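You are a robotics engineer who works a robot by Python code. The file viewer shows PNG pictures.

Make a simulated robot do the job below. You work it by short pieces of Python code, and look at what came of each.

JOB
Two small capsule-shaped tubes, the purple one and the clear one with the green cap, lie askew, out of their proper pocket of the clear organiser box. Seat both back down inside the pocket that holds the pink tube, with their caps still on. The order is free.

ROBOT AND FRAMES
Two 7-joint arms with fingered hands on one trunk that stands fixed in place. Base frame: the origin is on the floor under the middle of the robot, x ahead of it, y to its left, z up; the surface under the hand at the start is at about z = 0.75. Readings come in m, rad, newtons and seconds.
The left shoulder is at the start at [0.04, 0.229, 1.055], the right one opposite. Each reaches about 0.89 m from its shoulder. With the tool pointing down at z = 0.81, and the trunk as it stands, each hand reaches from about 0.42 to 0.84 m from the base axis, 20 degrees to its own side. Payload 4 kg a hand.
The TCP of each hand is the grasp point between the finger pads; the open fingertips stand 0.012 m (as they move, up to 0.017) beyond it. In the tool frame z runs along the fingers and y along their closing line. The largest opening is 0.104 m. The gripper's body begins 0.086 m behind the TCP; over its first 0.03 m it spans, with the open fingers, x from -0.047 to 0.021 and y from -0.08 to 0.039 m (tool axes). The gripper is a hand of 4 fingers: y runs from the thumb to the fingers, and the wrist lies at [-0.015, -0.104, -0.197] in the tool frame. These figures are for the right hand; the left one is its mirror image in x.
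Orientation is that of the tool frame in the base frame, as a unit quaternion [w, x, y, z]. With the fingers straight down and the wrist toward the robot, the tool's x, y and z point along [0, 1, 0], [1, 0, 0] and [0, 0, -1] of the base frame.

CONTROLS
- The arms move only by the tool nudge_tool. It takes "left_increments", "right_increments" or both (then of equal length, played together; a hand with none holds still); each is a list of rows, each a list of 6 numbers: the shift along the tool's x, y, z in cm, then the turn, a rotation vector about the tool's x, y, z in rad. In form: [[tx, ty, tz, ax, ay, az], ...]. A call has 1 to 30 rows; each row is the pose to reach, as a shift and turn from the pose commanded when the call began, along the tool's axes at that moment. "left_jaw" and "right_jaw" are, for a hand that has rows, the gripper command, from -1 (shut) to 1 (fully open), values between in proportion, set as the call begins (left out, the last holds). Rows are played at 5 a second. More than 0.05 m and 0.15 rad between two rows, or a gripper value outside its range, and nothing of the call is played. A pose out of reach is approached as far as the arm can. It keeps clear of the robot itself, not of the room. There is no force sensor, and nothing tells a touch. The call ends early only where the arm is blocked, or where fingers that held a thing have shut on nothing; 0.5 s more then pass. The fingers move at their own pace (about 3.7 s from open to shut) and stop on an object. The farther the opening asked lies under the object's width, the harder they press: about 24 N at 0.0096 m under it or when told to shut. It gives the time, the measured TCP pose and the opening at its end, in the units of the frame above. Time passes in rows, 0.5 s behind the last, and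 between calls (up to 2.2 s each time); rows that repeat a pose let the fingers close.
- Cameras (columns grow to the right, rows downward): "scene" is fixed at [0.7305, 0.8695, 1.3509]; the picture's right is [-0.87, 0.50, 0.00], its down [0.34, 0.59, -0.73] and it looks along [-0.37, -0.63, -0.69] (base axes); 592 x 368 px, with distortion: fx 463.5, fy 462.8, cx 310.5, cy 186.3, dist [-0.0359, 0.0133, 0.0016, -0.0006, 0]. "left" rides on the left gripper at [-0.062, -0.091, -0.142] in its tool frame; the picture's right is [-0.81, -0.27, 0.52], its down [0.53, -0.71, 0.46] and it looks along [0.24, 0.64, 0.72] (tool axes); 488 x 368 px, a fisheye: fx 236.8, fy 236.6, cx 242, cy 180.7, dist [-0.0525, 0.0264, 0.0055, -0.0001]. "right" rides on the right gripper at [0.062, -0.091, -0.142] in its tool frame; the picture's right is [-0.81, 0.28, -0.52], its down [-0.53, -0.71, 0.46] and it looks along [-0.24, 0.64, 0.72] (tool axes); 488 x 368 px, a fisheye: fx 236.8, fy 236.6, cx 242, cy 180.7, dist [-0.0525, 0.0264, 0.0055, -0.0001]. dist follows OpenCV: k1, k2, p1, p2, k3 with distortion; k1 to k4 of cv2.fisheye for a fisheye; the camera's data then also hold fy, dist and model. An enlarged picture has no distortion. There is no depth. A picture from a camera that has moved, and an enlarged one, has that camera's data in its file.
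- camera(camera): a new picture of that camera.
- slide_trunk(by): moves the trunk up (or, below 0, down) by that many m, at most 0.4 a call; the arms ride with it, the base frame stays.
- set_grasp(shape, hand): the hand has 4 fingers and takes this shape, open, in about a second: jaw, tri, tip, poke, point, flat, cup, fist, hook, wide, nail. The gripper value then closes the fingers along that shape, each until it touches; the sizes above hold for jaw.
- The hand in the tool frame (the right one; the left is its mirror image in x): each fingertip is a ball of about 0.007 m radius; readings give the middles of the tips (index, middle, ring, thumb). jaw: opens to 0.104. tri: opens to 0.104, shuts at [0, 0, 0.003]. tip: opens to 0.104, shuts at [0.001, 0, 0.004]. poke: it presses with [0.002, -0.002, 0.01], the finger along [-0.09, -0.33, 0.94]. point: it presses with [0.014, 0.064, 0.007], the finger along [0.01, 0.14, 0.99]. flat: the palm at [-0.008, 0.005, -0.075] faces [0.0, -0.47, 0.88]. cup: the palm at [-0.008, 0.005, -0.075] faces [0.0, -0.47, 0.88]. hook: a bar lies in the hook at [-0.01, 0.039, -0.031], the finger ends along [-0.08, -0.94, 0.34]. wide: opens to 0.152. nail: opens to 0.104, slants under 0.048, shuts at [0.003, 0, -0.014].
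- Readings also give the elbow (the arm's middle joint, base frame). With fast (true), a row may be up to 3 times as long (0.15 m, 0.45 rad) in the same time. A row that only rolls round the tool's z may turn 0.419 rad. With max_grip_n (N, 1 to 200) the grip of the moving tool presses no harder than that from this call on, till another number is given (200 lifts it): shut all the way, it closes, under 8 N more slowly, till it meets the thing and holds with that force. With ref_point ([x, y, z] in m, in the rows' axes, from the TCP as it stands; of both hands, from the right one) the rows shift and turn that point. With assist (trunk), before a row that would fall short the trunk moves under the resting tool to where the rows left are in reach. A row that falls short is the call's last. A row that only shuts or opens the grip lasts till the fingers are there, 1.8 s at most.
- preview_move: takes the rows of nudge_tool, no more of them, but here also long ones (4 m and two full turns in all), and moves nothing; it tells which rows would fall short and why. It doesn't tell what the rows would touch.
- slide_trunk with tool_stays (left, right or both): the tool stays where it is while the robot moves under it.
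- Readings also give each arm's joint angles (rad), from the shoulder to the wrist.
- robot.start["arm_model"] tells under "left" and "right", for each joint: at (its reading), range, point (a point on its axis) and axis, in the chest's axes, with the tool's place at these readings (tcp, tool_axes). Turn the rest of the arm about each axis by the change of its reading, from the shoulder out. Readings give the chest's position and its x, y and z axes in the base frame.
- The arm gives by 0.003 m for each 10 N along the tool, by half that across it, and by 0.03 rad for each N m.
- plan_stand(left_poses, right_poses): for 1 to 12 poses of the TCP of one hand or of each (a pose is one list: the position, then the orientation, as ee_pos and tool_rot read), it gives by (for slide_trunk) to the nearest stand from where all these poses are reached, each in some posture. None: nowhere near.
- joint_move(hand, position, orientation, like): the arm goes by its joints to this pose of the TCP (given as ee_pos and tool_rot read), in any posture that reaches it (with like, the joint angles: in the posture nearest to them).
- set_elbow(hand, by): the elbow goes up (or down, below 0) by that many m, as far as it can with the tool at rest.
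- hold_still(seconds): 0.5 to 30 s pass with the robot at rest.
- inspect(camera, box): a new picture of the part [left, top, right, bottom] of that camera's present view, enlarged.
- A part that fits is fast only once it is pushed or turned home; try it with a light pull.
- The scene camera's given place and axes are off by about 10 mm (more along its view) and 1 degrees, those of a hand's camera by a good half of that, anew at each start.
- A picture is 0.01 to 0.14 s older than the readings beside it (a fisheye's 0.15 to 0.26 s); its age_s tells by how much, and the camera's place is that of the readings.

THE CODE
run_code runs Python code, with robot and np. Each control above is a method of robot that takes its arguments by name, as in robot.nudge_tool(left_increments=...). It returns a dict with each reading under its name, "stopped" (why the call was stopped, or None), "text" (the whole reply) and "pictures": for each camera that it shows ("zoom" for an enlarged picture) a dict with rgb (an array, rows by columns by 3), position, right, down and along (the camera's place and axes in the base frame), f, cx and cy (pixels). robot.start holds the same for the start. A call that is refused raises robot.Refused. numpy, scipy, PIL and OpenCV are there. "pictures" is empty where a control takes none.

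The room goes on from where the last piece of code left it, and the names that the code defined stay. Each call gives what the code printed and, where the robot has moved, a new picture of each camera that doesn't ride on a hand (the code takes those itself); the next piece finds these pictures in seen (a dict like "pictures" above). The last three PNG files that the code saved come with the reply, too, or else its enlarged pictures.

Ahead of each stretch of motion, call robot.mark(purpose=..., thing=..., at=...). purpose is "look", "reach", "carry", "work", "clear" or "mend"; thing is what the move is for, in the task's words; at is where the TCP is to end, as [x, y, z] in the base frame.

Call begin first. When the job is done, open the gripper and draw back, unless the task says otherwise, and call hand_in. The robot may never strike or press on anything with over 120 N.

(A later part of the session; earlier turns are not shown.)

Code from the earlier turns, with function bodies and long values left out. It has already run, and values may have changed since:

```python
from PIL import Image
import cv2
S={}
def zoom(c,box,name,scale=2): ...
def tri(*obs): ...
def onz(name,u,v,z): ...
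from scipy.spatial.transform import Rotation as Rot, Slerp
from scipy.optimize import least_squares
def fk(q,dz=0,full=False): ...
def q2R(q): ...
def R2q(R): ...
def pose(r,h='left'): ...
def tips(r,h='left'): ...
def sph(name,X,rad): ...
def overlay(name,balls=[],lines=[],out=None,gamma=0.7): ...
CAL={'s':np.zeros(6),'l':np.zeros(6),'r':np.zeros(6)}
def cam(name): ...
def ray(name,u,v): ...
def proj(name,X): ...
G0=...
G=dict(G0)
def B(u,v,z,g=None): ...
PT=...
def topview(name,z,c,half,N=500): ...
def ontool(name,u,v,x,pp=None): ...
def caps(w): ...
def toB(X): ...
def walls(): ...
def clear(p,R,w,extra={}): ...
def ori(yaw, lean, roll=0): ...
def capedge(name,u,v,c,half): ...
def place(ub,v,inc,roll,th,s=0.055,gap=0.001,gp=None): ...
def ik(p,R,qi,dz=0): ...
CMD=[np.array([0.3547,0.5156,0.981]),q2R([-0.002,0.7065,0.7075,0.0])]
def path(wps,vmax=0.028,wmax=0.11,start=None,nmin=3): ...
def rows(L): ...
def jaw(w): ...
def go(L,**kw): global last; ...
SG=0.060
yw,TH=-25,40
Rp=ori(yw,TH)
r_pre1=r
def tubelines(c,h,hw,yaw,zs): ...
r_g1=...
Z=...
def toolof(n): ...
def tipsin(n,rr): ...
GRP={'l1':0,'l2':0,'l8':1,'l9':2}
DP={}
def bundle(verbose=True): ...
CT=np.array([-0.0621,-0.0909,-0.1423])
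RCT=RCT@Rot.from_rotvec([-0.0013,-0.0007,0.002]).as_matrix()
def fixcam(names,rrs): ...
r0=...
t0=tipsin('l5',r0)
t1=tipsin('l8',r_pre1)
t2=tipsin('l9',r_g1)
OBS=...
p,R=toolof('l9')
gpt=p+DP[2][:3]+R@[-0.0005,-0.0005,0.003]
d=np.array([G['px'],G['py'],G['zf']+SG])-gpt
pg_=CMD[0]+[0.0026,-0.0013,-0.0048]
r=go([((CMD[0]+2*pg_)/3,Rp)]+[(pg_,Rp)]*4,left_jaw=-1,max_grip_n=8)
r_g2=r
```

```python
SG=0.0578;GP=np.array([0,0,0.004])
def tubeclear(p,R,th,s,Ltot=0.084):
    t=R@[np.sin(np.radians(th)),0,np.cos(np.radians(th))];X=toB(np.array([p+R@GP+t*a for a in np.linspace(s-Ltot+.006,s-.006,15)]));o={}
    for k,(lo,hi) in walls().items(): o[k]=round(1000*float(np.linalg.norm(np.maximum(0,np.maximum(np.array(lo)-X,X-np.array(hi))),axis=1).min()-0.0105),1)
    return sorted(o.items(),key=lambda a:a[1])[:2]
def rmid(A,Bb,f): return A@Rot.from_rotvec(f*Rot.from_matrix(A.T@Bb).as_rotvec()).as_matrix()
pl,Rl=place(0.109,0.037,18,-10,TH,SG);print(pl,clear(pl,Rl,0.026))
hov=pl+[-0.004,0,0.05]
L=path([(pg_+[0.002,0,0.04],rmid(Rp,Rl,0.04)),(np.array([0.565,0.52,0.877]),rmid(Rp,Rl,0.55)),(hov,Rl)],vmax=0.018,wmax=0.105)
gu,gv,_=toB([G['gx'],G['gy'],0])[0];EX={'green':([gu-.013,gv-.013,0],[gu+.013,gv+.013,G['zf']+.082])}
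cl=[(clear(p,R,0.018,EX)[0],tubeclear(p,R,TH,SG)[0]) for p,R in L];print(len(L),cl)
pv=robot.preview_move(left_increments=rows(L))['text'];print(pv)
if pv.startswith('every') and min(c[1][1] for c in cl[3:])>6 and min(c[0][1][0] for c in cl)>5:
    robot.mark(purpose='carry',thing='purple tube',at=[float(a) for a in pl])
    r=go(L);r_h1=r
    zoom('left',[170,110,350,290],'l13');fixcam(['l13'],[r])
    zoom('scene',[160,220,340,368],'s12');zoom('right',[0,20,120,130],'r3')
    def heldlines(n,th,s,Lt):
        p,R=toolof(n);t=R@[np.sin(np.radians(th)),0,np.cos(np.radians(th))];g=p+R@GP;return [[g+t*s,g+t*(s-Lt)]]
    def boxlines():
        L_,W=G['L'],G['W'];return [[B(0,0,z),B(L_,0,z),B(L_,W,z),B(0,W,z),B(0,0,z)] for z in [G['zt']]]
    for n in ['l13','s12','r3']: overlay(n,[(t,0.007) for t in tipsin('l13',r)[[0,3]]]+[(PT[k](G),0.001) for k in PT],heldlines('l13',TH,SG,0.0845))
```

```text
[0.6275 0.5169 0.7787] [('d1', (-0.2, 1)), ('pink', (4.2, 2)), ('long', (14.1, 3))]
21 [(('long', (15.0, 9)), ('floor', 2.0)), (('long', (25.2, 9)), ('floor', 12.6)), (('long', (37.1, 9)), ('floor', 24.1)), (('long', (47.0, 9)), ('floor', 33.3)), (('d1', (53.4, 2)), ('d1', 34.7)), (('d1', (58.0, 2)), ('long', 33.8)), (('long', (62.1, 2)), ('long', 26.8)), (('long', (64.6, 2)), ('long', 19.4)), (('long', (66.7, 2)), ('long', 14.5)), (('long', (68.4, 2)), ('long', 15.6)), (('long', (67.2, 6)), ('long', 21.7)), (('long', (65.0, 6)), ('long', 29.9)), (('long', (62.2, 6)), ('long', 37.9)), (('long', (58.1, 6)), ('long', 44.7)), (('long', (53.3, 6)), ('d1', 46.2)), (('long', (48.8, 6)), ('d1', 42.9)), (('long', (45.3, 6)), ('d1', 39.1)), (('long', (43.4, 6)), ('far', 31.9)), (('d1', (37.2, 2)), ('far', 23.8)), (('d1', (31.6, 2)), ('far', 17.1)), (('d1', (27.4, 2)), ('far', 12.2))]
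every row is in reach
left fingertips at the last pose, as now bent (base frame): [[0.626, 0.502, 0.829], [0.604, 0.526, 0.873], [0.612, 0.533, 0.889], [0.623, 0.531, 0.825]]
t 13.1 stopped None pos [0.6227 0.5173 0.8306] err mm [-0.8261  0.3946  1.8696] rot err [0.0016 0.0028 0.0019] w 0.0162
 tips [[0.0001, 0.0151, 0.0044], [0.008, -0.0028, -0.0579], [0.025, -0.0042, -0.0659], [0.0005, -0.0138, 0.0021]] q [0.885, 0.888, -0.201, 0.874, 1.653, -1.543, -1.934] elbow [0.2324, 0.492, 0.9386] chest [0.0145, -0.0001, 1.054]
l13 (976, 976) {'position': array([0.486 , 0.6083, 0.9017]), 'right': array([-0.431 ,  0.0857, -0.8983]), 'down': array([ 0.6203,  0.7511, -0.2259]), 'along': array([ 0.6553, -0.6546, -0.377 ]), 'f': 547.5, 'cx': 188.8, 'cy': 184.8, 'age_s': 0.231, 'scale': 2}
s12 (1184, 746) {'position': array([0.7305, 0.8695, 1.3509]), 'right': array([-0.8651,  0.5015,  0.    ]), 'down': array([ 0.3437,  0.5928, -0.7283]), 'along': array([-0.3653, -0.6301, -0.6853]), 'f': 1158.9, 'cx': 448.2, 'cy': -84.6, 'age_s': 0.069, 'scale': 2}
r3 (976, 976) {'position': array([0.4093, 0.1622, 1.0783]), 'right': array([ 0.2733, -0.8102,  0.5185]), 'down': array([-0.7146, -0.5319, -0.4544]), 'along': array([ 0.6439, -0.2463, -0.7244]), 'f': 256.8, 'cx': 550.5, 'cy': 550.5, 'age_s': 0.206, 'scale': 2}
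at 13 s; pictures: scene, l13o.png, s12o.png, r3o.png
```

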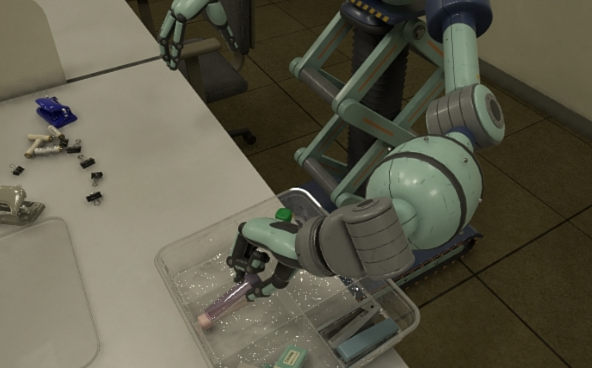

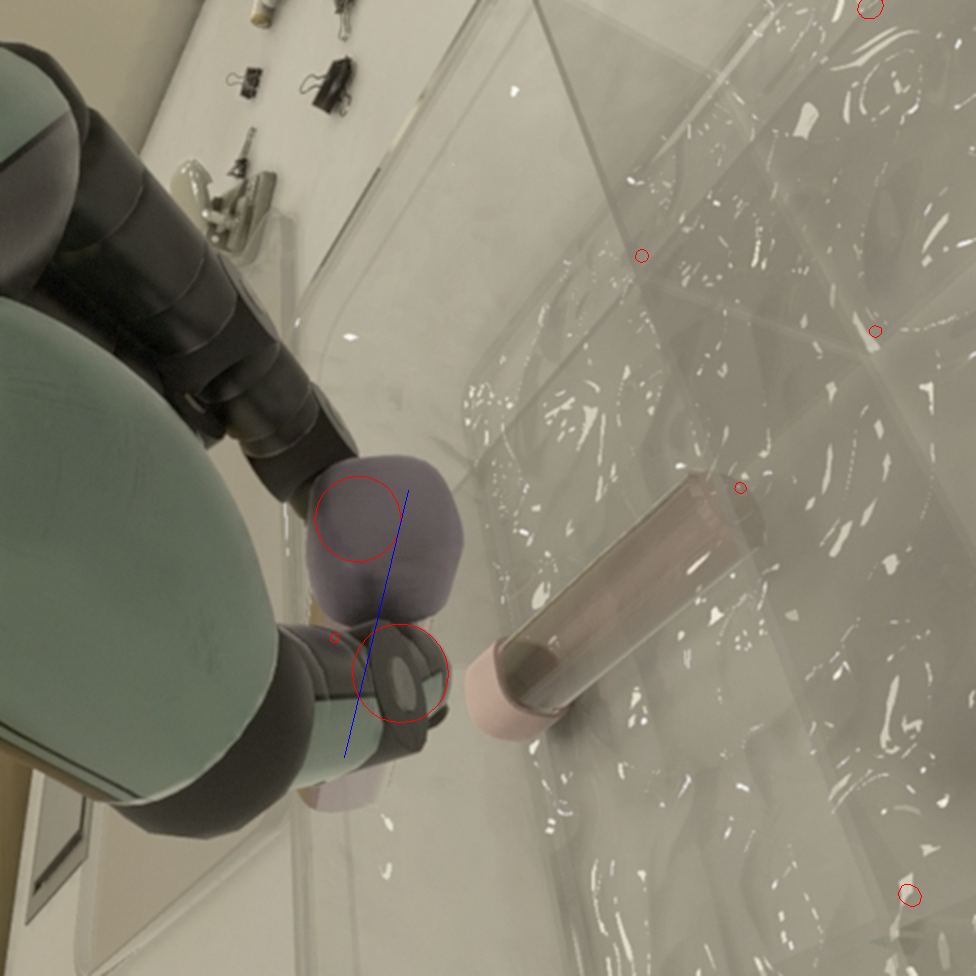

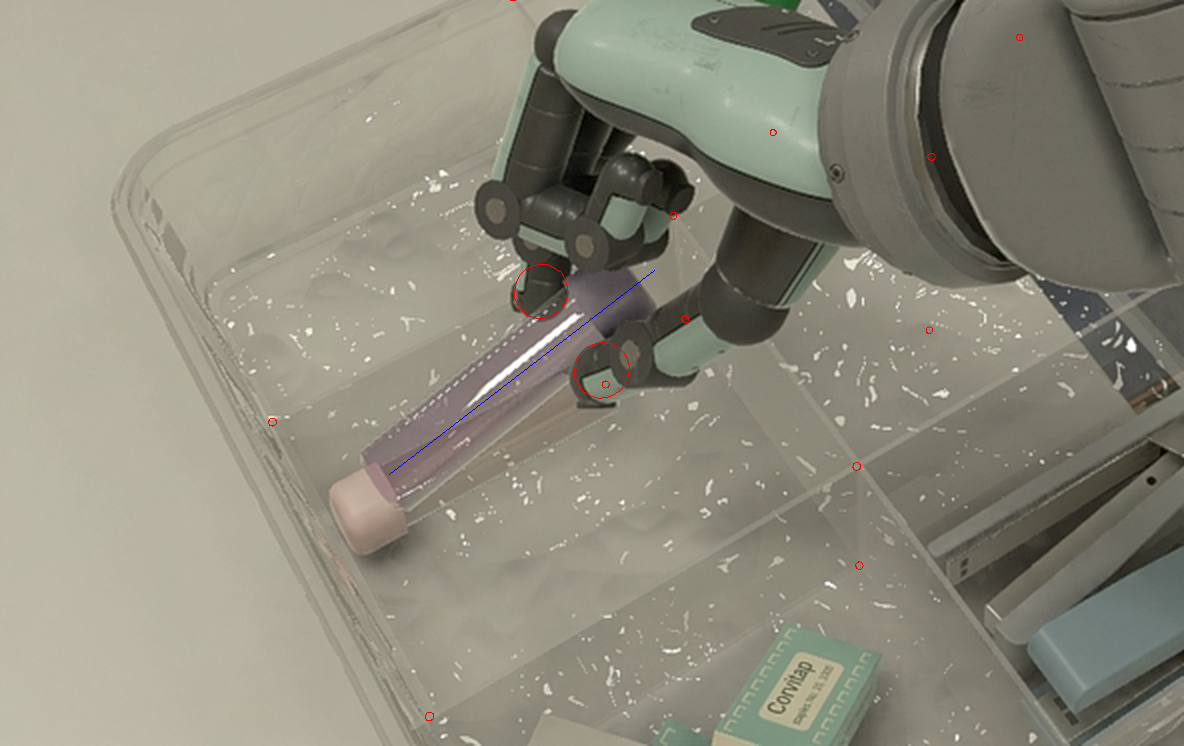

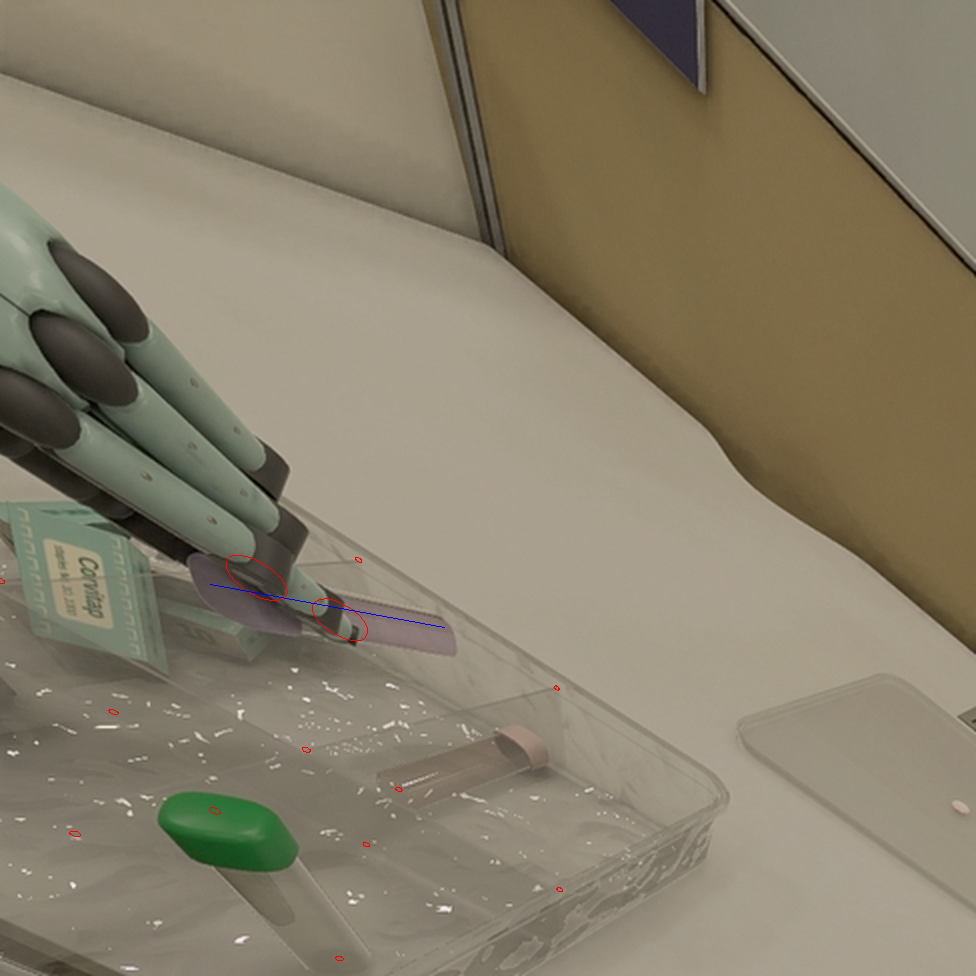

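```python
zoom('left',[190,130,390,330],'l14');fixcam(['l14'],[r_h1])
zoom('scene',[195,235,305,335],'s13')
def enh(n,out):
    Z=S[n];lab=cv2.cvtColor(Z['rgb'],cv2.COLOR_RGB2LAB);lab[...,0]=cv2.createCLAHE(4,(4,4)).apply(lab[...,0]);im=Image.fromarray(cv2.cvtColor(lab,cv2.COLOR_LAB2RGB));im.resize((im.width*2,im.height*2),Image.LANCZOS).save(out+'.png')
enh('l14','l14e')
for n in ['l14','s13']: overlay(n,[(t,0.007) for t in tipsin('l14',r_h1)[[0,3]]]+[(PT[k](G),0.001) for k in PT],heldlines('l14',TH,SG,0.0845))
```

```text
l14 (976, 976) {'position': array([0.486 , 0.6083, 0.9017]), 'right': array([-0.431 ,  0.0857, -0.8983]), 'down': array([ 0.6203,  0.7511, -0.2259]), 'along': array([ 0.6553, -0.6546, -0.377 ]), 'f': 417.1, 'cx': 111.0, 'cy': 107.6, 'age_s': 0.231, 'scale': 2}
s13 (1184, 746) {'position': array([0.7305, 0.8695, 1.3509]), 'right': array([-0.8651,  0.5015,  0.    ]), 'down': array([ 0.3437,  0.5928, -0.7283]), 'along': array([-0.3653, -0.6301, -0.6853]), 'f': 1719.0, 'cx': 521.1, 'cy': -181.1, 'age_s': 0.069, 'scale': 2}
at 13 s; pictures: l14e.png, l14o.png, s13o.png
```

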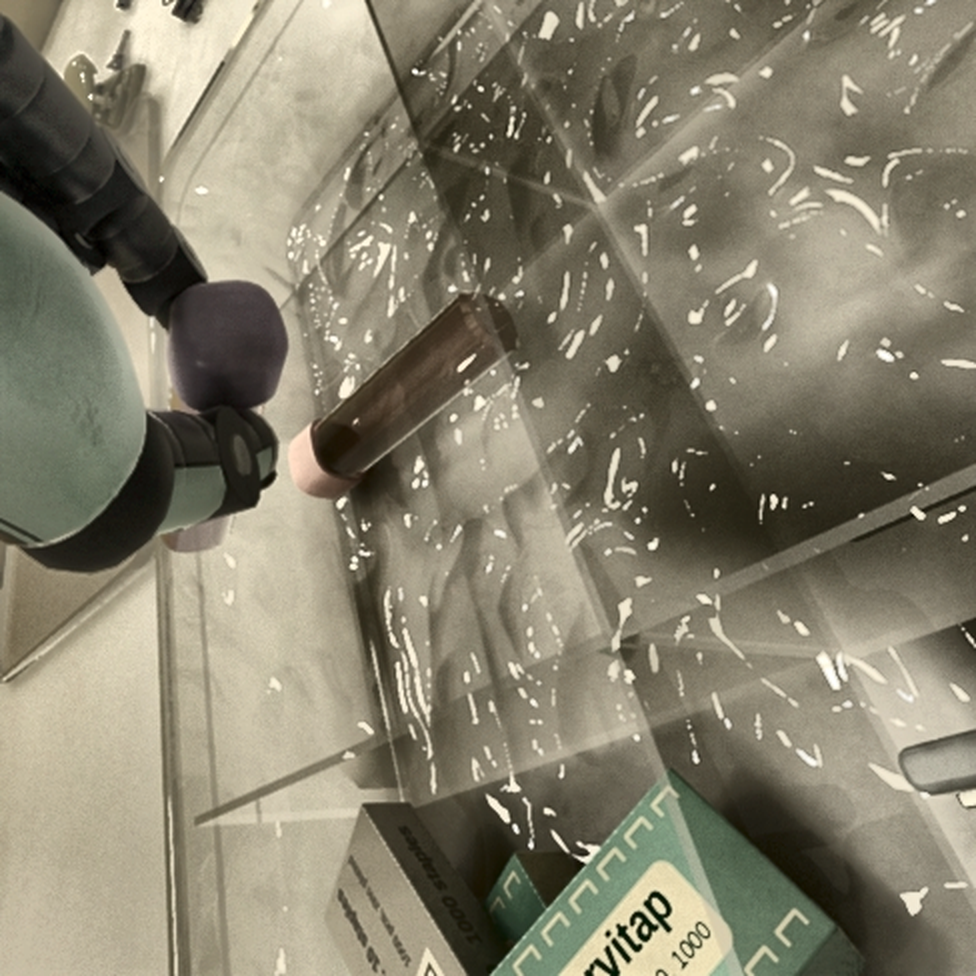

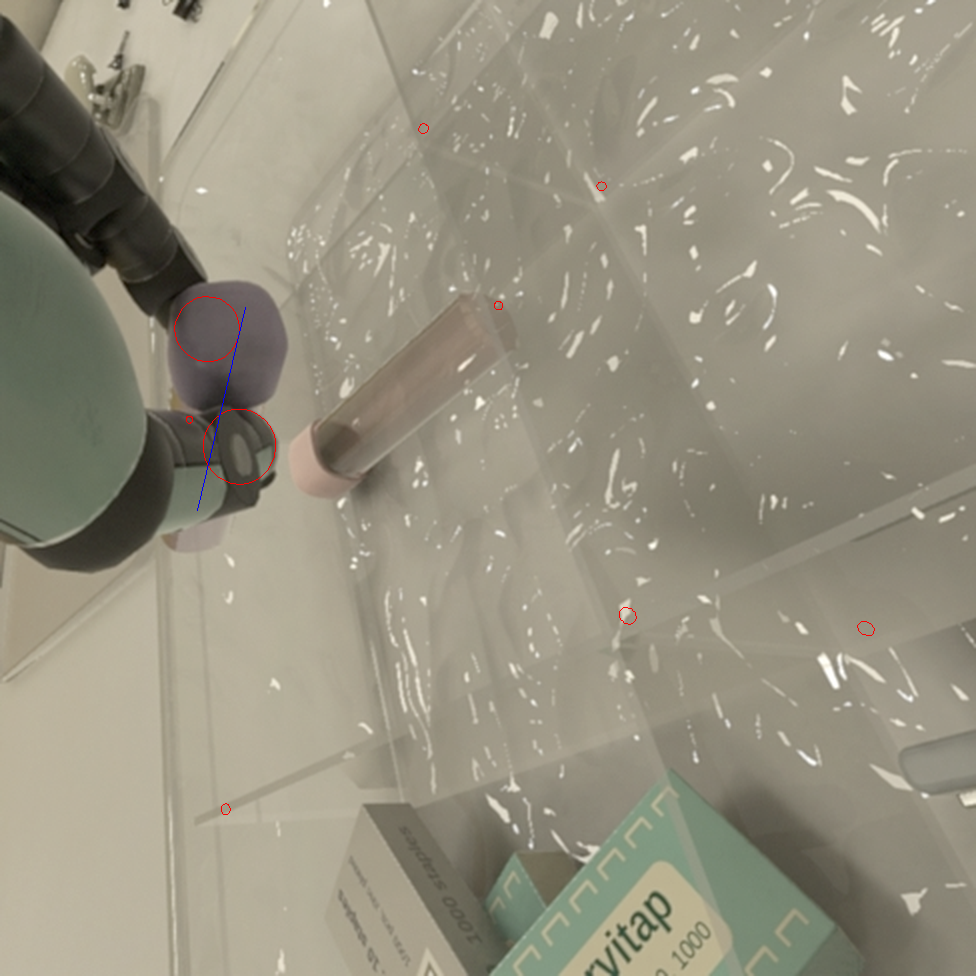

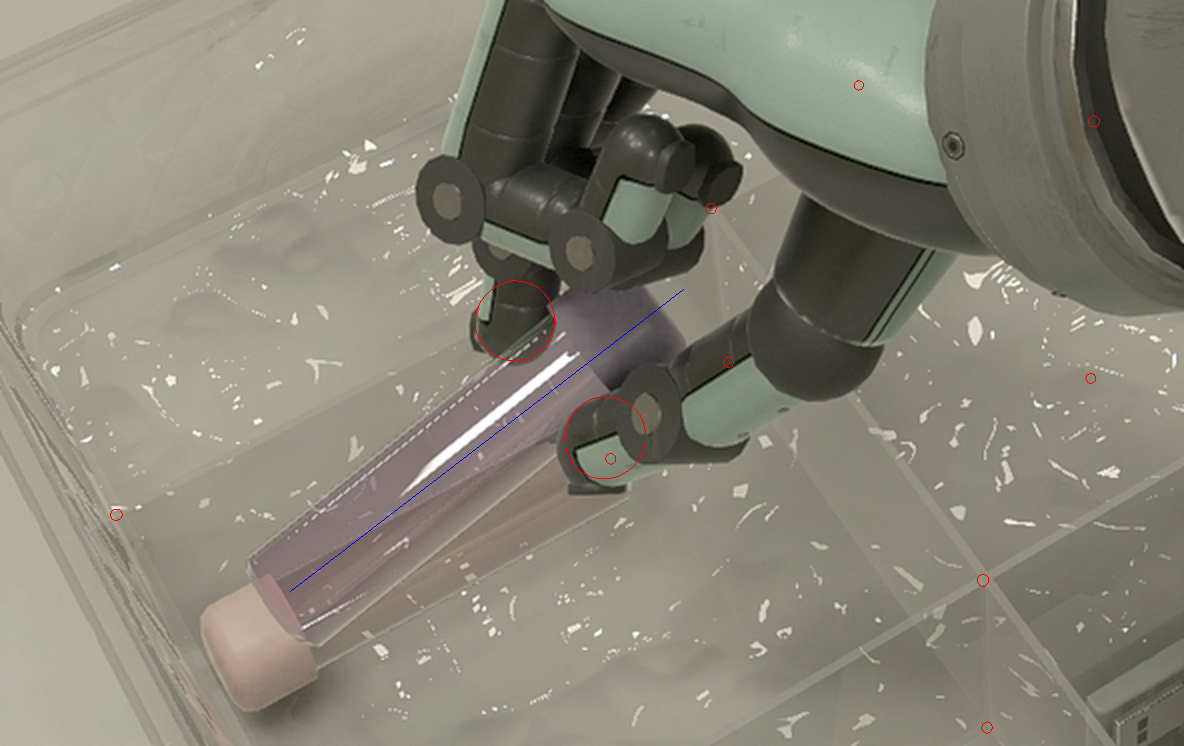

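```python
GRP.update(l12=3,l13=4,l14=4)
t3=tipsin('l12',r_g2);t4=tipsin('l14',r_h1)
OBS+=[('l12',583,28,'le',3),('l12',717,160,'gt',4),('l12',849,691,'d1n',4),('l12',583,457,'gb',5),('l12',339,648,t3[3],7),
('l14',423,146,'c1',3),('l14',596,205,'c1f',3),('l14',617,641,'c2',4),('l14',845,655,'c2f',5),('l14',196,823,'d2f',4),('l13',733,513,'kb',5),
('s13',512,320,t4[0],6),('s13',598,443,t4[3],6)]
bundle()
pT,RT=toolof('l14');pT=pT+DP[4][:3]
bot=tri(('s13',277,603),('l13',343,773),('r3',447,637));top=tri(('l13',390,512),('r3',208,588),('s13',668,305))
print(bot,top,toB(bot[0]),toB(top[0]),toB(pT+RT@GP));print(RT.T@(bot[0]-pT),RT.T@(top[0]-pT))
for nm,a in dict(rPIP=('s13',448,201,0.038),rDIP=('s13',579,254,0.034),tIP=('s13',647,412,0.009),tMCP=('s13',815,338,0.0),iDIP=('s13',502,250,0.007)).items(): print(nm,ontool(*a,(pT,RT)))
```

```text
{'s': array([-0.0032,  0.0014,  0.0148, -0.0076,  0.0073,  0.0113]), 'l': array([-0.0011, -0.001 ,  0.0087, -0.0025,  0.0022, -0.0013]), 'r': array([ 0.0006, -0.0039,  0.0042,  0.0045, -0.0021,  0.0008])}
{'bx': (0.5774, 0.0006), 'by': (0.4781, 0.0008), 'yaw': (0.0468, 0.0035), 'zt': (0.8006, 0.0011), 'zf': (0.7492, 0.0013), 'L': (0.1225, 0.0006), 'W': (0.0971, 0.0006), 'W0': (0.1017, 0.0008), 'gx': (0.5204, 0.0007), 'gy': (0.4294, 0.001), 'gh': (0.0806, 0.0009), 'px': (0.5163, 0.0007), 'py': (0.5199, 0.0009), 'ph': (0.084, 0.0015), 'kx': (0.6101, 0.0011), 'ky': (0.4928, 0.0012)}
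{0: array([ 0.0001,  0.    , -0.0001, -0.0009,  0.0022, -0.0008]), 1: array([ 0.0011,  0.001 , -0.001 ,  0.0012, -0.0007, -0.0001]), 2: array([-0.0009,  0.0001,  0.0009,  0.0002, -0.0013,  0.0001]), 3: array([ 0.0001,  0.0004, -0.0005,  0.0005, -0.0005,  0.0001]), 4: array([-0.002 , -0.0016,  0.0003, -0.0019,  0.0032,  0.0012])}
[('l1', 'pt', [-5.0, -2.0]), ('l1', 'd1n', [-2.0, 6.0]), ('l2', 'd1f', [7.0, 3.0]), ('l1', 'le', [-0.0, -3.0]), ('s7', 'tip', [-2.0, 8.0]), ('s7', 'tip', [-1.0, -9.0]), ('l8', 'gb', [-4.0, -0.0]), ('l9', 'c1', [-1.0, -5.0]), ('l5', 'tip', [1.0, 4.0]), ('l8', 'tip', [0.0, 10.0]), ('l12', 'gb', [-3.0, -5.0]), ('l14', 'c1', [-4.0, -0.0]), ('l14', 'c2f', [9.0, -2.0]), ('l14', 'd2f', [19.0, 1.0])]
(array([0.6812, 0.5206, 0.807 ]), [0.0013, 0.0017, 0.0023]) (array([0.6015, 0.5178, 0.8354]), [0.0016, 0.0027, 0.0016]) [[0.1056 0.0376 0.807 ]] [[0.0259 0.0385 0.8354]] [[0.0473 0.0349 0.8268]]
[ 0.0395 -0.0027  0.0513] [-0.0132 -0.0032 -0.015 ]
rPIP [ 0.038   0.0144 -0.0337]
rDIP [ 0.034  -0.01   -0.0468]
tIP [ 0.009  -0.0231 -0.0154]
tMCP [ 0.     -0.0362 -0.047 ]
iDIP [ 0.007   0.0204 -0.0073]
at 13 s; pictures: none, as the robot has not moved
```

```python
def ontoolz(name,u,v,z,pp):
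    p,d=ray(name,u,v);p=pp[1].T@(p-pp[0]);d=pp[1].T@d;return p+d*(z-p[2])/d[2]
print('PIP outer at w=.037',ontoolz('s11',457,434,-0.036,toolof('l9')),'MCP outer',ontoolz('s11',490,415,-0.08,toolof('l9')),ontoolz('s11',482,490,-0.081,toolof('l9')))
print('PIP outer at w=.042',ontoolz('s10',438,330,-0.036,toolof('l8')))
def caps(w):
    h=w/2+0.007;k=(h-0.015)/0.043
    iP=[-0.006,0.029+0.022*k,-0.036];iD=[-0.002,0.022+0.036*k,-0.011];it=[0,h,0.004];iM=[-0.012,0.030,-0.080]
    tM=[0,-0.035-0.012*k,-0.048];tI=[0,-0.022-0.032*k,-0.017];tt=[0,-h,0.003]
    L=[(iM,iP,0.010),(iP,iD,0.0095),(iD,it,0.0078),([0,-0.032,-0.094],[0,-0.035,-0.065],0.016),([0,-0.035,-0.065],tM,0.011),(tM,tI,0.0095),(tI,tt,0.008),
    ([0.011,0.032,-0.081],[0.011,0.022,-0.031],0.0105),([0.011,0.022,-0.031],[0.01,-0.005,-0.04],0.0105),
    ([0.034,0.03,-0.084],[0.03,0.016,-0.036],0.0105),([0.03,0.016,-0.036],[0.026,-0.009,-0.047],0.0105),([0.026,-0.009,-0.047],[0.025,-0.004,-0.066],0.008),
    ([0.032,0.025,-0.09],[0.03,-0.045,-0.125],0.016),([-0.008,0.025,-0.09],[0,-0.045,-0.125],0.018),([0.015,-0.075,-0.16],[0.015,-0.104,-0.197],0.05),([-0.062,-0.091,-0.142],[-0.066,-0.1,-0.155],0.025)]
    Pts=[];Rr=[]
    for a,b,r in L:
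        for t in np.linspace(0,1,8): Pts.append(np.array(a)*(1-t)+np.array(b)*t);Rr.append(r)
    return np.array(Pts),np.array(Rr)
for v,roll,inc in [(0.037,-10,18),(0.038,-13,17),(0.038,-13,15),(0.039,-13,16)]:
    p,R=place(0.110,v,inc,roll,38.5,0.060);print(v,roll,inc,p,clear(p,R,0.025),robot.preview_move(left_increments=rows([(p,R)]))['text'].split('\n')[0])
```

```text
PIP outer at w=.037 [-0.0025  0.0462 -0.036 ] MCP outer [-0.0091  0.0374 -0.08  ] [ 0.0102  0.0409 -0.081 ]
PIP outer at w=.042 [-0.0021  0.0482 -0.036 ]
0.037 -10 18 [0.6264 0.5179 0.781 ] [('d1', (1.1, 1)), ('pink', (5.0, 2)), ('d2', (11.7, 4))] every row is in reach
0.038 -13 17 [0.6259 0.519  0.78  ] [('d1', (3.1, 1)), ('pink', (5.0, 2)), ('d2', (7.7, 4))] every row is in reach
0.038 -13 15 [0.6252 0.519  0.778 ] [('d1', (2.7, 1)), ('pink', (3.1, 2)), ('d2', (6.2, 4))] every row is in reach
0.039 -13 16 [0.6255 0.52   0.779 ] [('d1', (3.9, 1)), ('pink', (4.1, 2)), ('d2', (6.1, 4))] every row is in reach
at 13 s; pictures: scene
```

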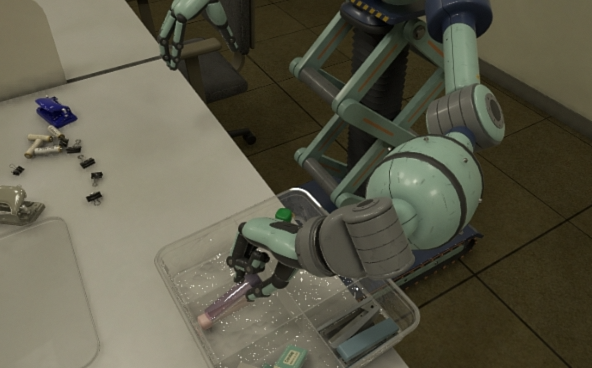

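```python
OFF=np.array([-0.0012,-0.0004,0.0016])
pl,Rl=place(0.110,0.0385,16,-13,38.5,0.060,gap=0.0005)
robot.mark(purpose='carry',thing='purple tube',at=[float(a) for a in pl])
r=go(path([(pl-OFF+[-0.001,0,0.022],rmid(CMD[1],Rl,0.9)),(pl-OFF,Rl)],vmax=0.009));r_p1=r
zoom('left',[190,130,350,290],'l15');fixcam(['l15'],[r])
zoom('scene',[190,250,310,360],'s14');zoom('right',[0,20,120,130],'r4')
for n in ['l15','s14','r4']: overlay(n,[(t,0.007) for t in tipsin('l15',r)[[0,3]]]+[(PT[k](G),0.001) for k in PT],heldlines('l15',38.5,0.06,0.0845))
```

```text
t 15.0 stopped None pos [0.6255 0.5208 0.7765] err mm [-1.2416  0.8983 -0.4279] rot err [ 0.0024  0.0022 -0.0016] w 0.0162
 tips [[0.0001, 0.0151, 0.0044], [0.008, -0.0028, -0.0579], [0.025, -0.0042, -0.0659], [0.0005, -0.0138, 0.0021]] q [0.789, 0.845, -0.134, 0.794, 1.693, -1.466, -2.086] elbow [0.2262, 0.4814, 0.9127] chest [0.0145, -0.0001, 1.054]
l15 (976, 976) {'position': array([0.483 , 0.6103, 0.8371]), 'right': array([-0.3731,  0.0369, -0.927 ]), 'down': array([ 0.618 ,  0.7552, -0.2187]), 'along': array([ 0.6921, -0.6545, -0.3046]), 'f': 616.7, 'cx': 150.9, 'cy': 146.5, 'age_s': 0.224, 'scale': 2}
s14 (1184, 746) {'position': array([0.7305, 0.8695, 1.3509]), 'right': array([-0.8651,  0.5015,  0.    ]), 'down': array([ 0.3437,  0.5928, -0.7283]), 'along': array([-0.3653, -0.6301, -0.6853]), 'f': 1559.6, 'cx': 500.4, 'cy': -214.9, 'age_s': 0.096, 'scale': 2}
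r4 (976, 976) {'position': array([0.4093, 0.1622, 1.0783]), 'right': array([ 0.2734, -0.8101,  0.5185]), 'down': array([-0.7146, -0.5319, -0.4543]), 'along': array([ 0.6439, -0.2463, -0.7244]), 'f': 256.8, 'cx': 550.5, 'cy': 550.5, 'age_s': 0.2, 'scale': 2}
at 15 s; pictures: scene, l15o.png, s14o.png, r4o.png
```

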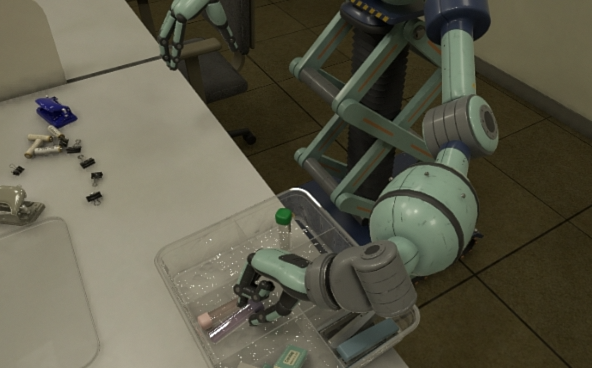

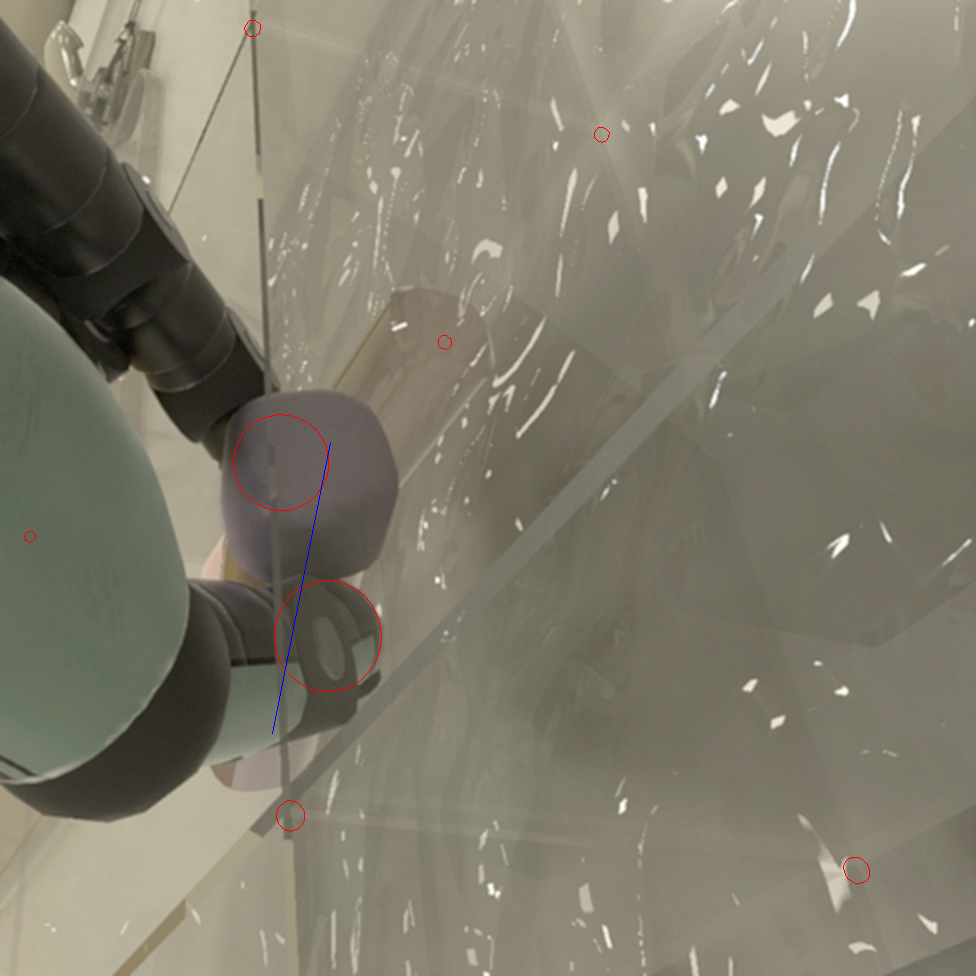

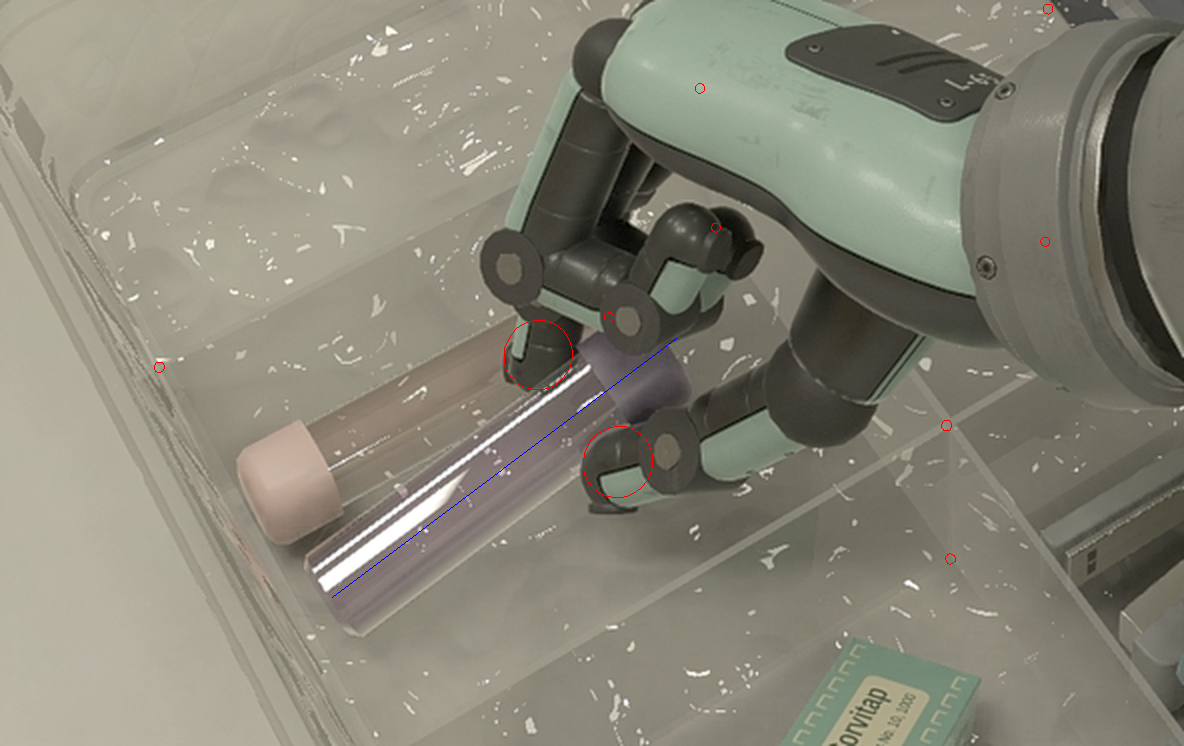

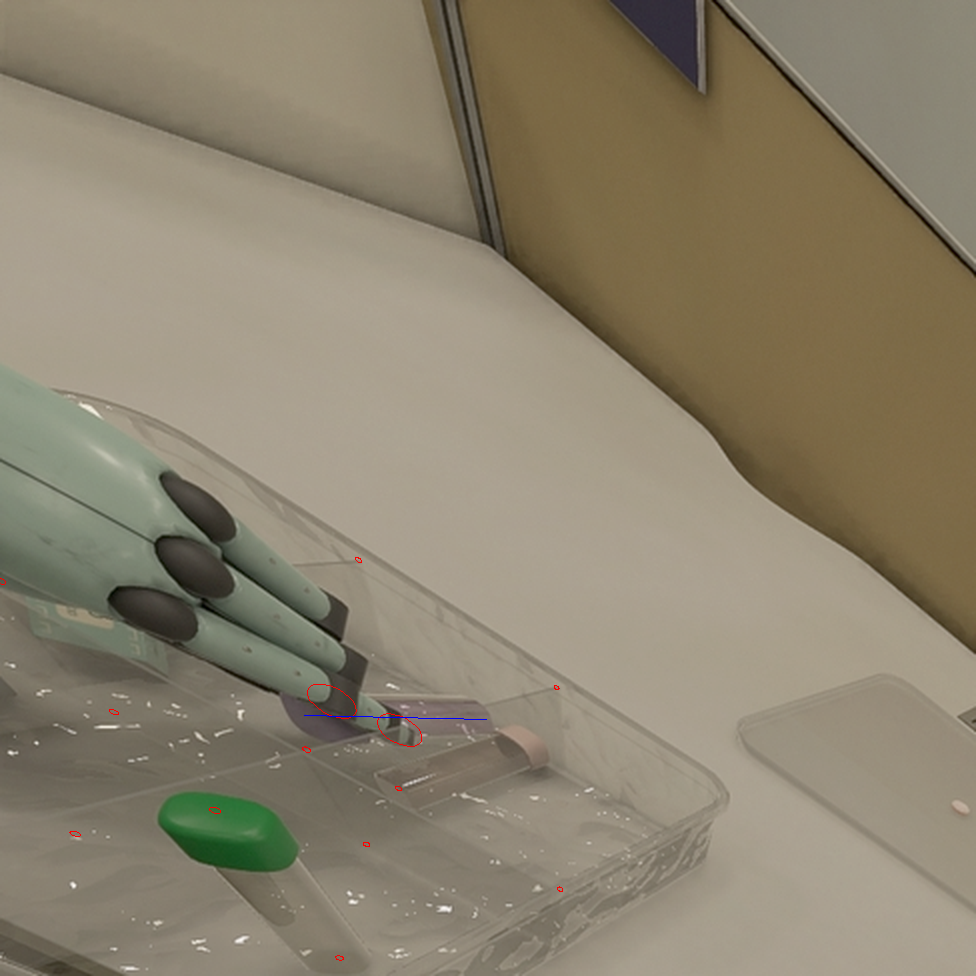

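```python
robot.mark(purpose='clear',thing='purple tube',at=[float(a) for a in pl+[-0.005,0,0.07]])
r=go([tuple(CMD)]*2,left_jaw=jaw(0.0255));r_o1=r
zoom('left',[190,130,350,290],'l16');fixcam(['l16'],[r])
zoom('scene',[190,250,310,360],'s15')
```

```text
t 16.7 stopped None pos [0.6255 0.5209 0.7769] err mm [-1.2416  0.9983 -0.0279] rot err [ 0.0024  0.0022 -0.0016] w 0.0236
 tips [[0.0, 0.0199, 0.0039], [0.0085, -0.0041, -0.0479], [0.0253, -0.0068, -0.0554], [-0.0007, -0.021, 0.0032]] q [0.789, 0.845, -0.134, 0.796, 1.693, -1.466, -2.086] elbow [0.2262, 0.4814, 0.9127] chest [0.0145, -0.0002, 1.054]
l16 (976, 976) {'position': array([0.4831, 0.611 , 0.8379]), 'right': array([-0.3745,  0.0375, -0.9264]), 'down': array([ 0.618 ,  0.755 , -0.2193]), 'along': array([ 0.6912, -0.6547, -0.3059]), 'f': 616.7, 'cx': 150.9, 'cy': 146.5, 'age_s': 0.218, 'scale': 2}
s15 (1184, 746) {'position': array([0.7305, 0.8695, 1.3509]), 'right': array([-0.8651,  0.5015,  0.    ]), 'down': array([ 0.3437,  0.5928, -0.7283]), 'along': array([-0.3653, -0.6301, -0.6853]), 'f': 1559.6, 'cx': 500.4, 'cy': -214.9, 'age_s': 0.057, 'scale': 2}
at 17 s; pictures: scene, l16.png, s15.png
```

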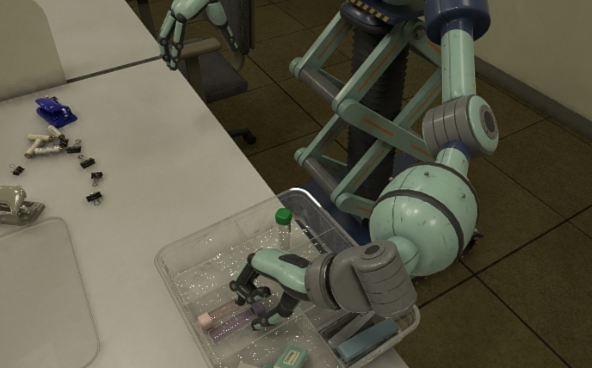

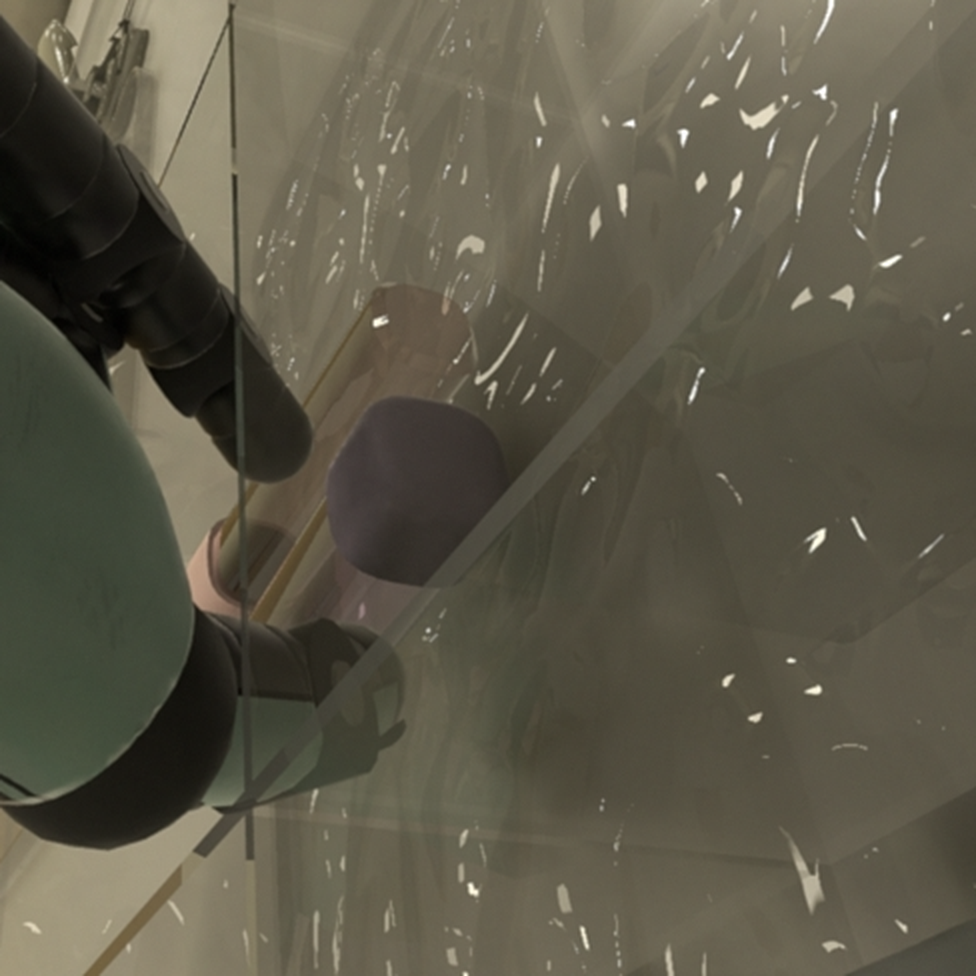

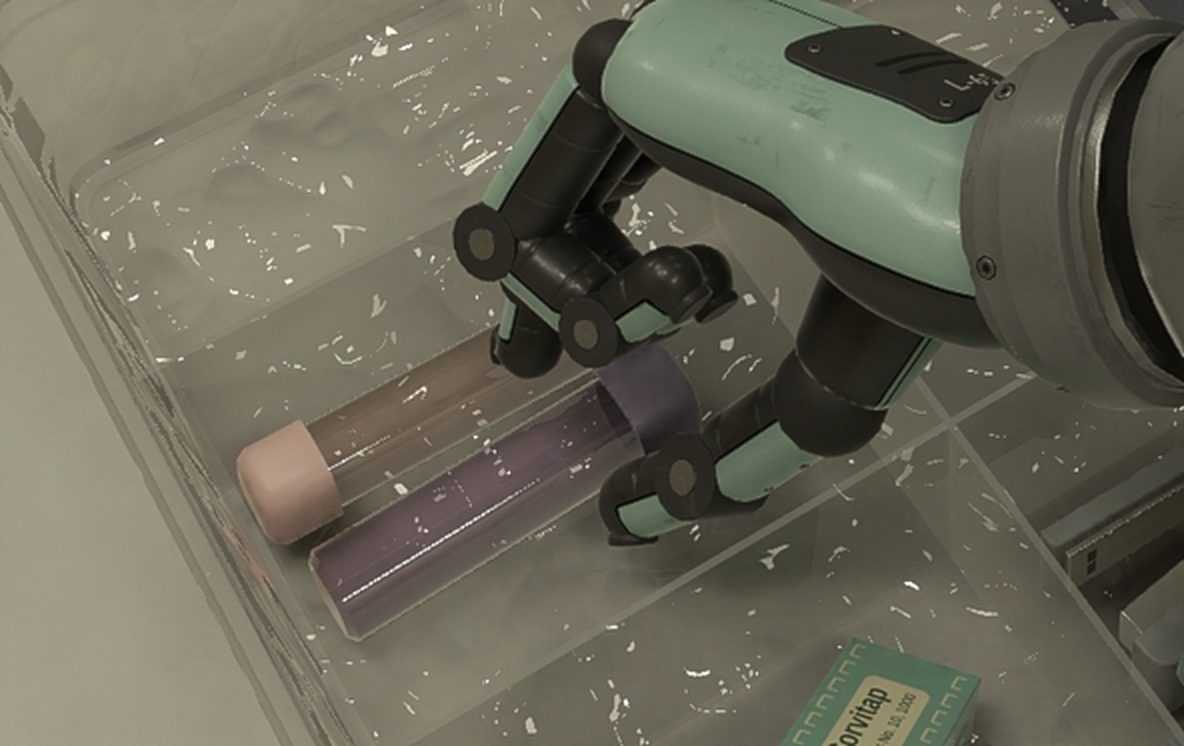

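```python
def caps(w):
    h=w/2+0.007;k=(h-0.015)/0.043;o=0.011 if w>0.02 else 0
    iP=[-0.006,0.030+0.022*k,-0.036];iD=[-0.002,0.022+0.036*k,-0.011];it=[0,h,0.004];iM=[-0.012,0.030,-0.080]
    tM=[0,-0.035-0.012*k,-0.048];tI=[0,-0.022-0.032*k,-0.017];tt=[0,-h,0.003]
    mP=[0.011,0.021+o,-0.031];rP=[0.03,0.015+o,-0.036];mD=[0.01,-0.006+o*.8,-0.04+o];rD=[0.026,-0.009+o*.8,-0.047+o*.8]
    L=[(iM,iP,0.010),(iP,iD,0.0095),(iD,it,0.0078),([0,-0.032,-0.094],[0,-0.035,-0.065],0.016),([0,-0.035,-0.065],tM,0.011),(tM,tI,0.0095),(tI,tt,0.008),
    ([0.011,0.032,-0.081],mP,0.0105),(mP,mD,0.0105),([0.034,0.03,-0.084],rP,0.011),(rP,rD,0.0105),(rD,[0.025,-0.006,-0.06],0.008),
    ([0.032,0.025,-0.09],[0.03,-0.045,-0.125],0.016),([-0.008,0.025,-0.09],[0,-0.045,-0.125],0.018),([0.015,-0.075,-0.16],[0.015,-0.104,-0.197],0.05),([-0.062,-0.091,-0.142],[-0.066,-0.1,-0.155],0.025)]
    Pts=[];Rr=[]
    for a,b,r in L:
        for t in np.linspace(0,1,8): Pts.append(np.array(a)*(1-t)+np.array(b)*t);Rr.append(r)
    return np.array(Pts),np.array(Rr)
print('purple now',toB(onz('s15',333,593,G['zf']+.0095)),toB(onz('s15',655,395,G['zf']+.011)))
SG2=0.057
up=(CMD[0]+[-0.003,0.003,0.05],CMD[1]);L1=path([up],vmax=0.016)
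print([clear(p,R,0.026)[0] for p,R in L1])
for yw,th in [(-52,37),(-48,37),(-48,39),(-45,37)]:
    Rg=ori(yw,th);pg=np.array([G['gx'],G['gy'],G['zf']+SG2])-Rg@GP;pre=pg+[0,0,0.045]
    L2=path([((up[0]+pre)/2+[0,0,0.025],rmid(up[1],Rg,0.45)),(pre,Rg)],start=up)
    p2,R2=place(0.110,0.063,18,18,th-1,SG2)
    print(yw,th,len(L2),clear(pg,Rg,0.038),min(clear(p,R,0.04,EX)[0][1] for p,R in L2),robot.preview_move(left_increments=rows(L1+L2+[(pg,Rg),(pg+[0,0,0.06],Rg),(p2+[0,0,0.05],R2),(p2,R2)]))['text'].split('\n')[0])
```

```text
purple now [[0.11   0.0391 0.7587]] [[0.0346 0.0363 0.7602]]
[('d1', (4.2, 1)), ('d1', (7.8, 1)), ('d1', (14.4, 2)), ('d1', (21.5, 2)), ('d1', (27.1, 2))]
-52 37 16 [('long', (8.9, 9)), ('d1', (15.1, 6)), ('side', (25.7, 2))] (15.8, 2) every row is in reach
-48 37 16 [('long', (9.0, 9)), ('d1', (15.9, 6)), ('side', (26.8, 2))] (15.6, 2) every row is in reach
-48 39 17 [('long', (7.3, 9)), ('d1', (15.6, 6)), ('side', (26.8, 2))] (15.6, 2) every row is in reach
-45 37 16 [('long', (9.2, 9)), ('d1', (16.5, 6)), ('side', (27.7, 2))] (15.5, 2) every row is in reach
at 17 s; pictures: scene
```

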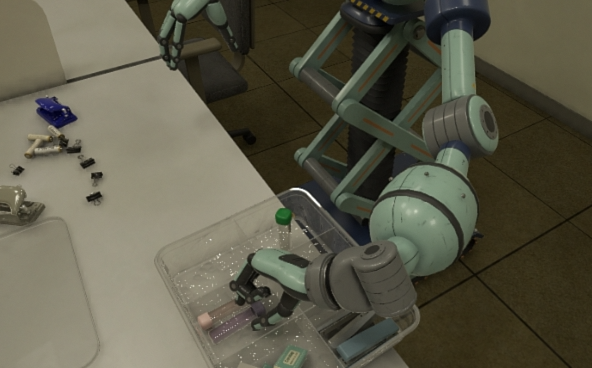

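```python
TH2=39;OFF=np.array([-0.001,-0.0003,0.0012])
Rg=ori(-50,TH2);pg=np.array([G['gx'],G['gy'],G['zf']+SG2])-Rg@GP;pre=pg+[0.003,0.003,0.043]
L2=path([((up[0]+pre)/2+[0,0,0.028],rmid(up[1],Rg,0.5)),(pre-OFF,Rg),(pg-OFF,Rg)],start=up,vmax=0.018,wmax=0.115)
print(len(L2),[clear(p,R,0.04,EX)[0] for p,R in L2]);pv=robot.preview_move(left_increments=rows(L1+L2))['text'];print(pv)
if pv.startswith('every') and min(clear(p,R,0.04,EX)[0][1][0] for p,R in L2)>0:
    robot.mark(purpose='clear',thing='purple tube',at=[float(a) for a in up[0]])
    go(L1)
    robot.mark(purpose='reach',thing='clear tube with the green cap',at=[float(a) for a in pg])
    r=go(L2,left_jaw=jaw(0.040));r_g3=r
    zoom('left',[190,130,350,290],'l17');fixcam(['l17'],[r])
    zoom('right',[0,50,90,180],'r5')
    for n in ['l17','r5']: overlay(n,[(t,0.007) for t in tipsin('l17',r)[[0,3]]]+[(PT[k](G),0.001) for k in PT],tubelines((G['gx'],G['gy']),0,0.0115,38,[0.066,0.078])+tubelines((G['gx'],G['gy']),0,0.0094,38,[0,SG2]))
```

```text
19 [('d1', (27.6, 2)), ('d1', (32.0, 2)), ('d1', (37.6, 2)), ('long', (38.9, 6)), ('long', (41.0, 6)), ('long', (44.3, 6)), ('long', (48.0, 6)), ('long', (51.1, 6)), ('d1', (53.3, 6)), ('green', (45.6, 6)), ('green', (36.2, 6)), ('green', (28.9, 2)), ('green', (21.6, 2)), ('green', (15.9, 2)), ('green', (11.3, 2)), ('green', (3.6, 2)), ('green', (1.2, 2)), ('green', (1.4, 2)), ('green', (1.4, 2))]
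every row is in reach
left fingertips at the last pose, as now bent (base frame): [[0.533, 0.414, 0.806], [0.548, 0.458, 0.841], [0.56, 0.472, 0.837], [0.507, 0.446, 0.807]]
t 18.1 stopped None pos [0.6227 0.5229 0.8291] err mm [-1.0416 -0.0017  2.1721] rot err [0.0037 0.0026 0.0009] w 0.0236
 tips [[0.0, 0.0199, 0.0039], [0.0085, -0.0041, -0.0479], [0.0253, -0.0068, -0.0554], [-0.0007, -0.021, 0.0032]] q [0.826, 0.885, -0.124, 0.881, 1.689, -1.51, -1.974] elbow [0.2227, 0.4956, 0.9292] chest [0.0145, -0.0002, 1.0541]
t 22.5 stopped None pos [0.5214 0.4327 0.8086] err mm [-1.9081  1.3706  0.5288] rot err [-0.0056  0.0025 -0.002 ] w 0.0371
 tips [[-0.0006, 0.0265, 0.0042], [0.0099, -0.0037, -0.047], [0.0253, -0.0068, -0.0554], [0.0005, -0.0282, 0.0034]] q [0.958, 0.803, -0.361, 0.766, 1.663, -1.932, -0.759] elbow [0.2573, 0.4657, 0.9351] chest [0.0142, 0.0001, 1.054]
l17 (976, 976) {'position': array([0.4949, 0.5294, 0.958 ]), 'right': array([-0.9098, -0.4004,  0.1098]), 'down': array([-0.359 ,  0.6258, -0.6925]), 'along': array([ 0.2085, -0.6694, -0.713 ]), 'f': 616.7, 'cx': 150.9, 'cy': 146.5, 'age_s': 0.232, 'scale': 2}
r5 (976, 976) {'position': array([0.4092, 0.1622, 1.0784]), 'right': array([ 0.2733, -0.8101,  0.5186]), 'down': array([-0.7146, -0.5319, -0.4544]), 'along': array([ 0.644 , -0.2463, -0.7243]), 'f': 227.9, 'cx': 488.6, 'cy': 488.6, 'age_s': 0.207, 'scale': 2}
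at 23 s; pictures: scene, r5.png, l17o.png, r5o.png
```

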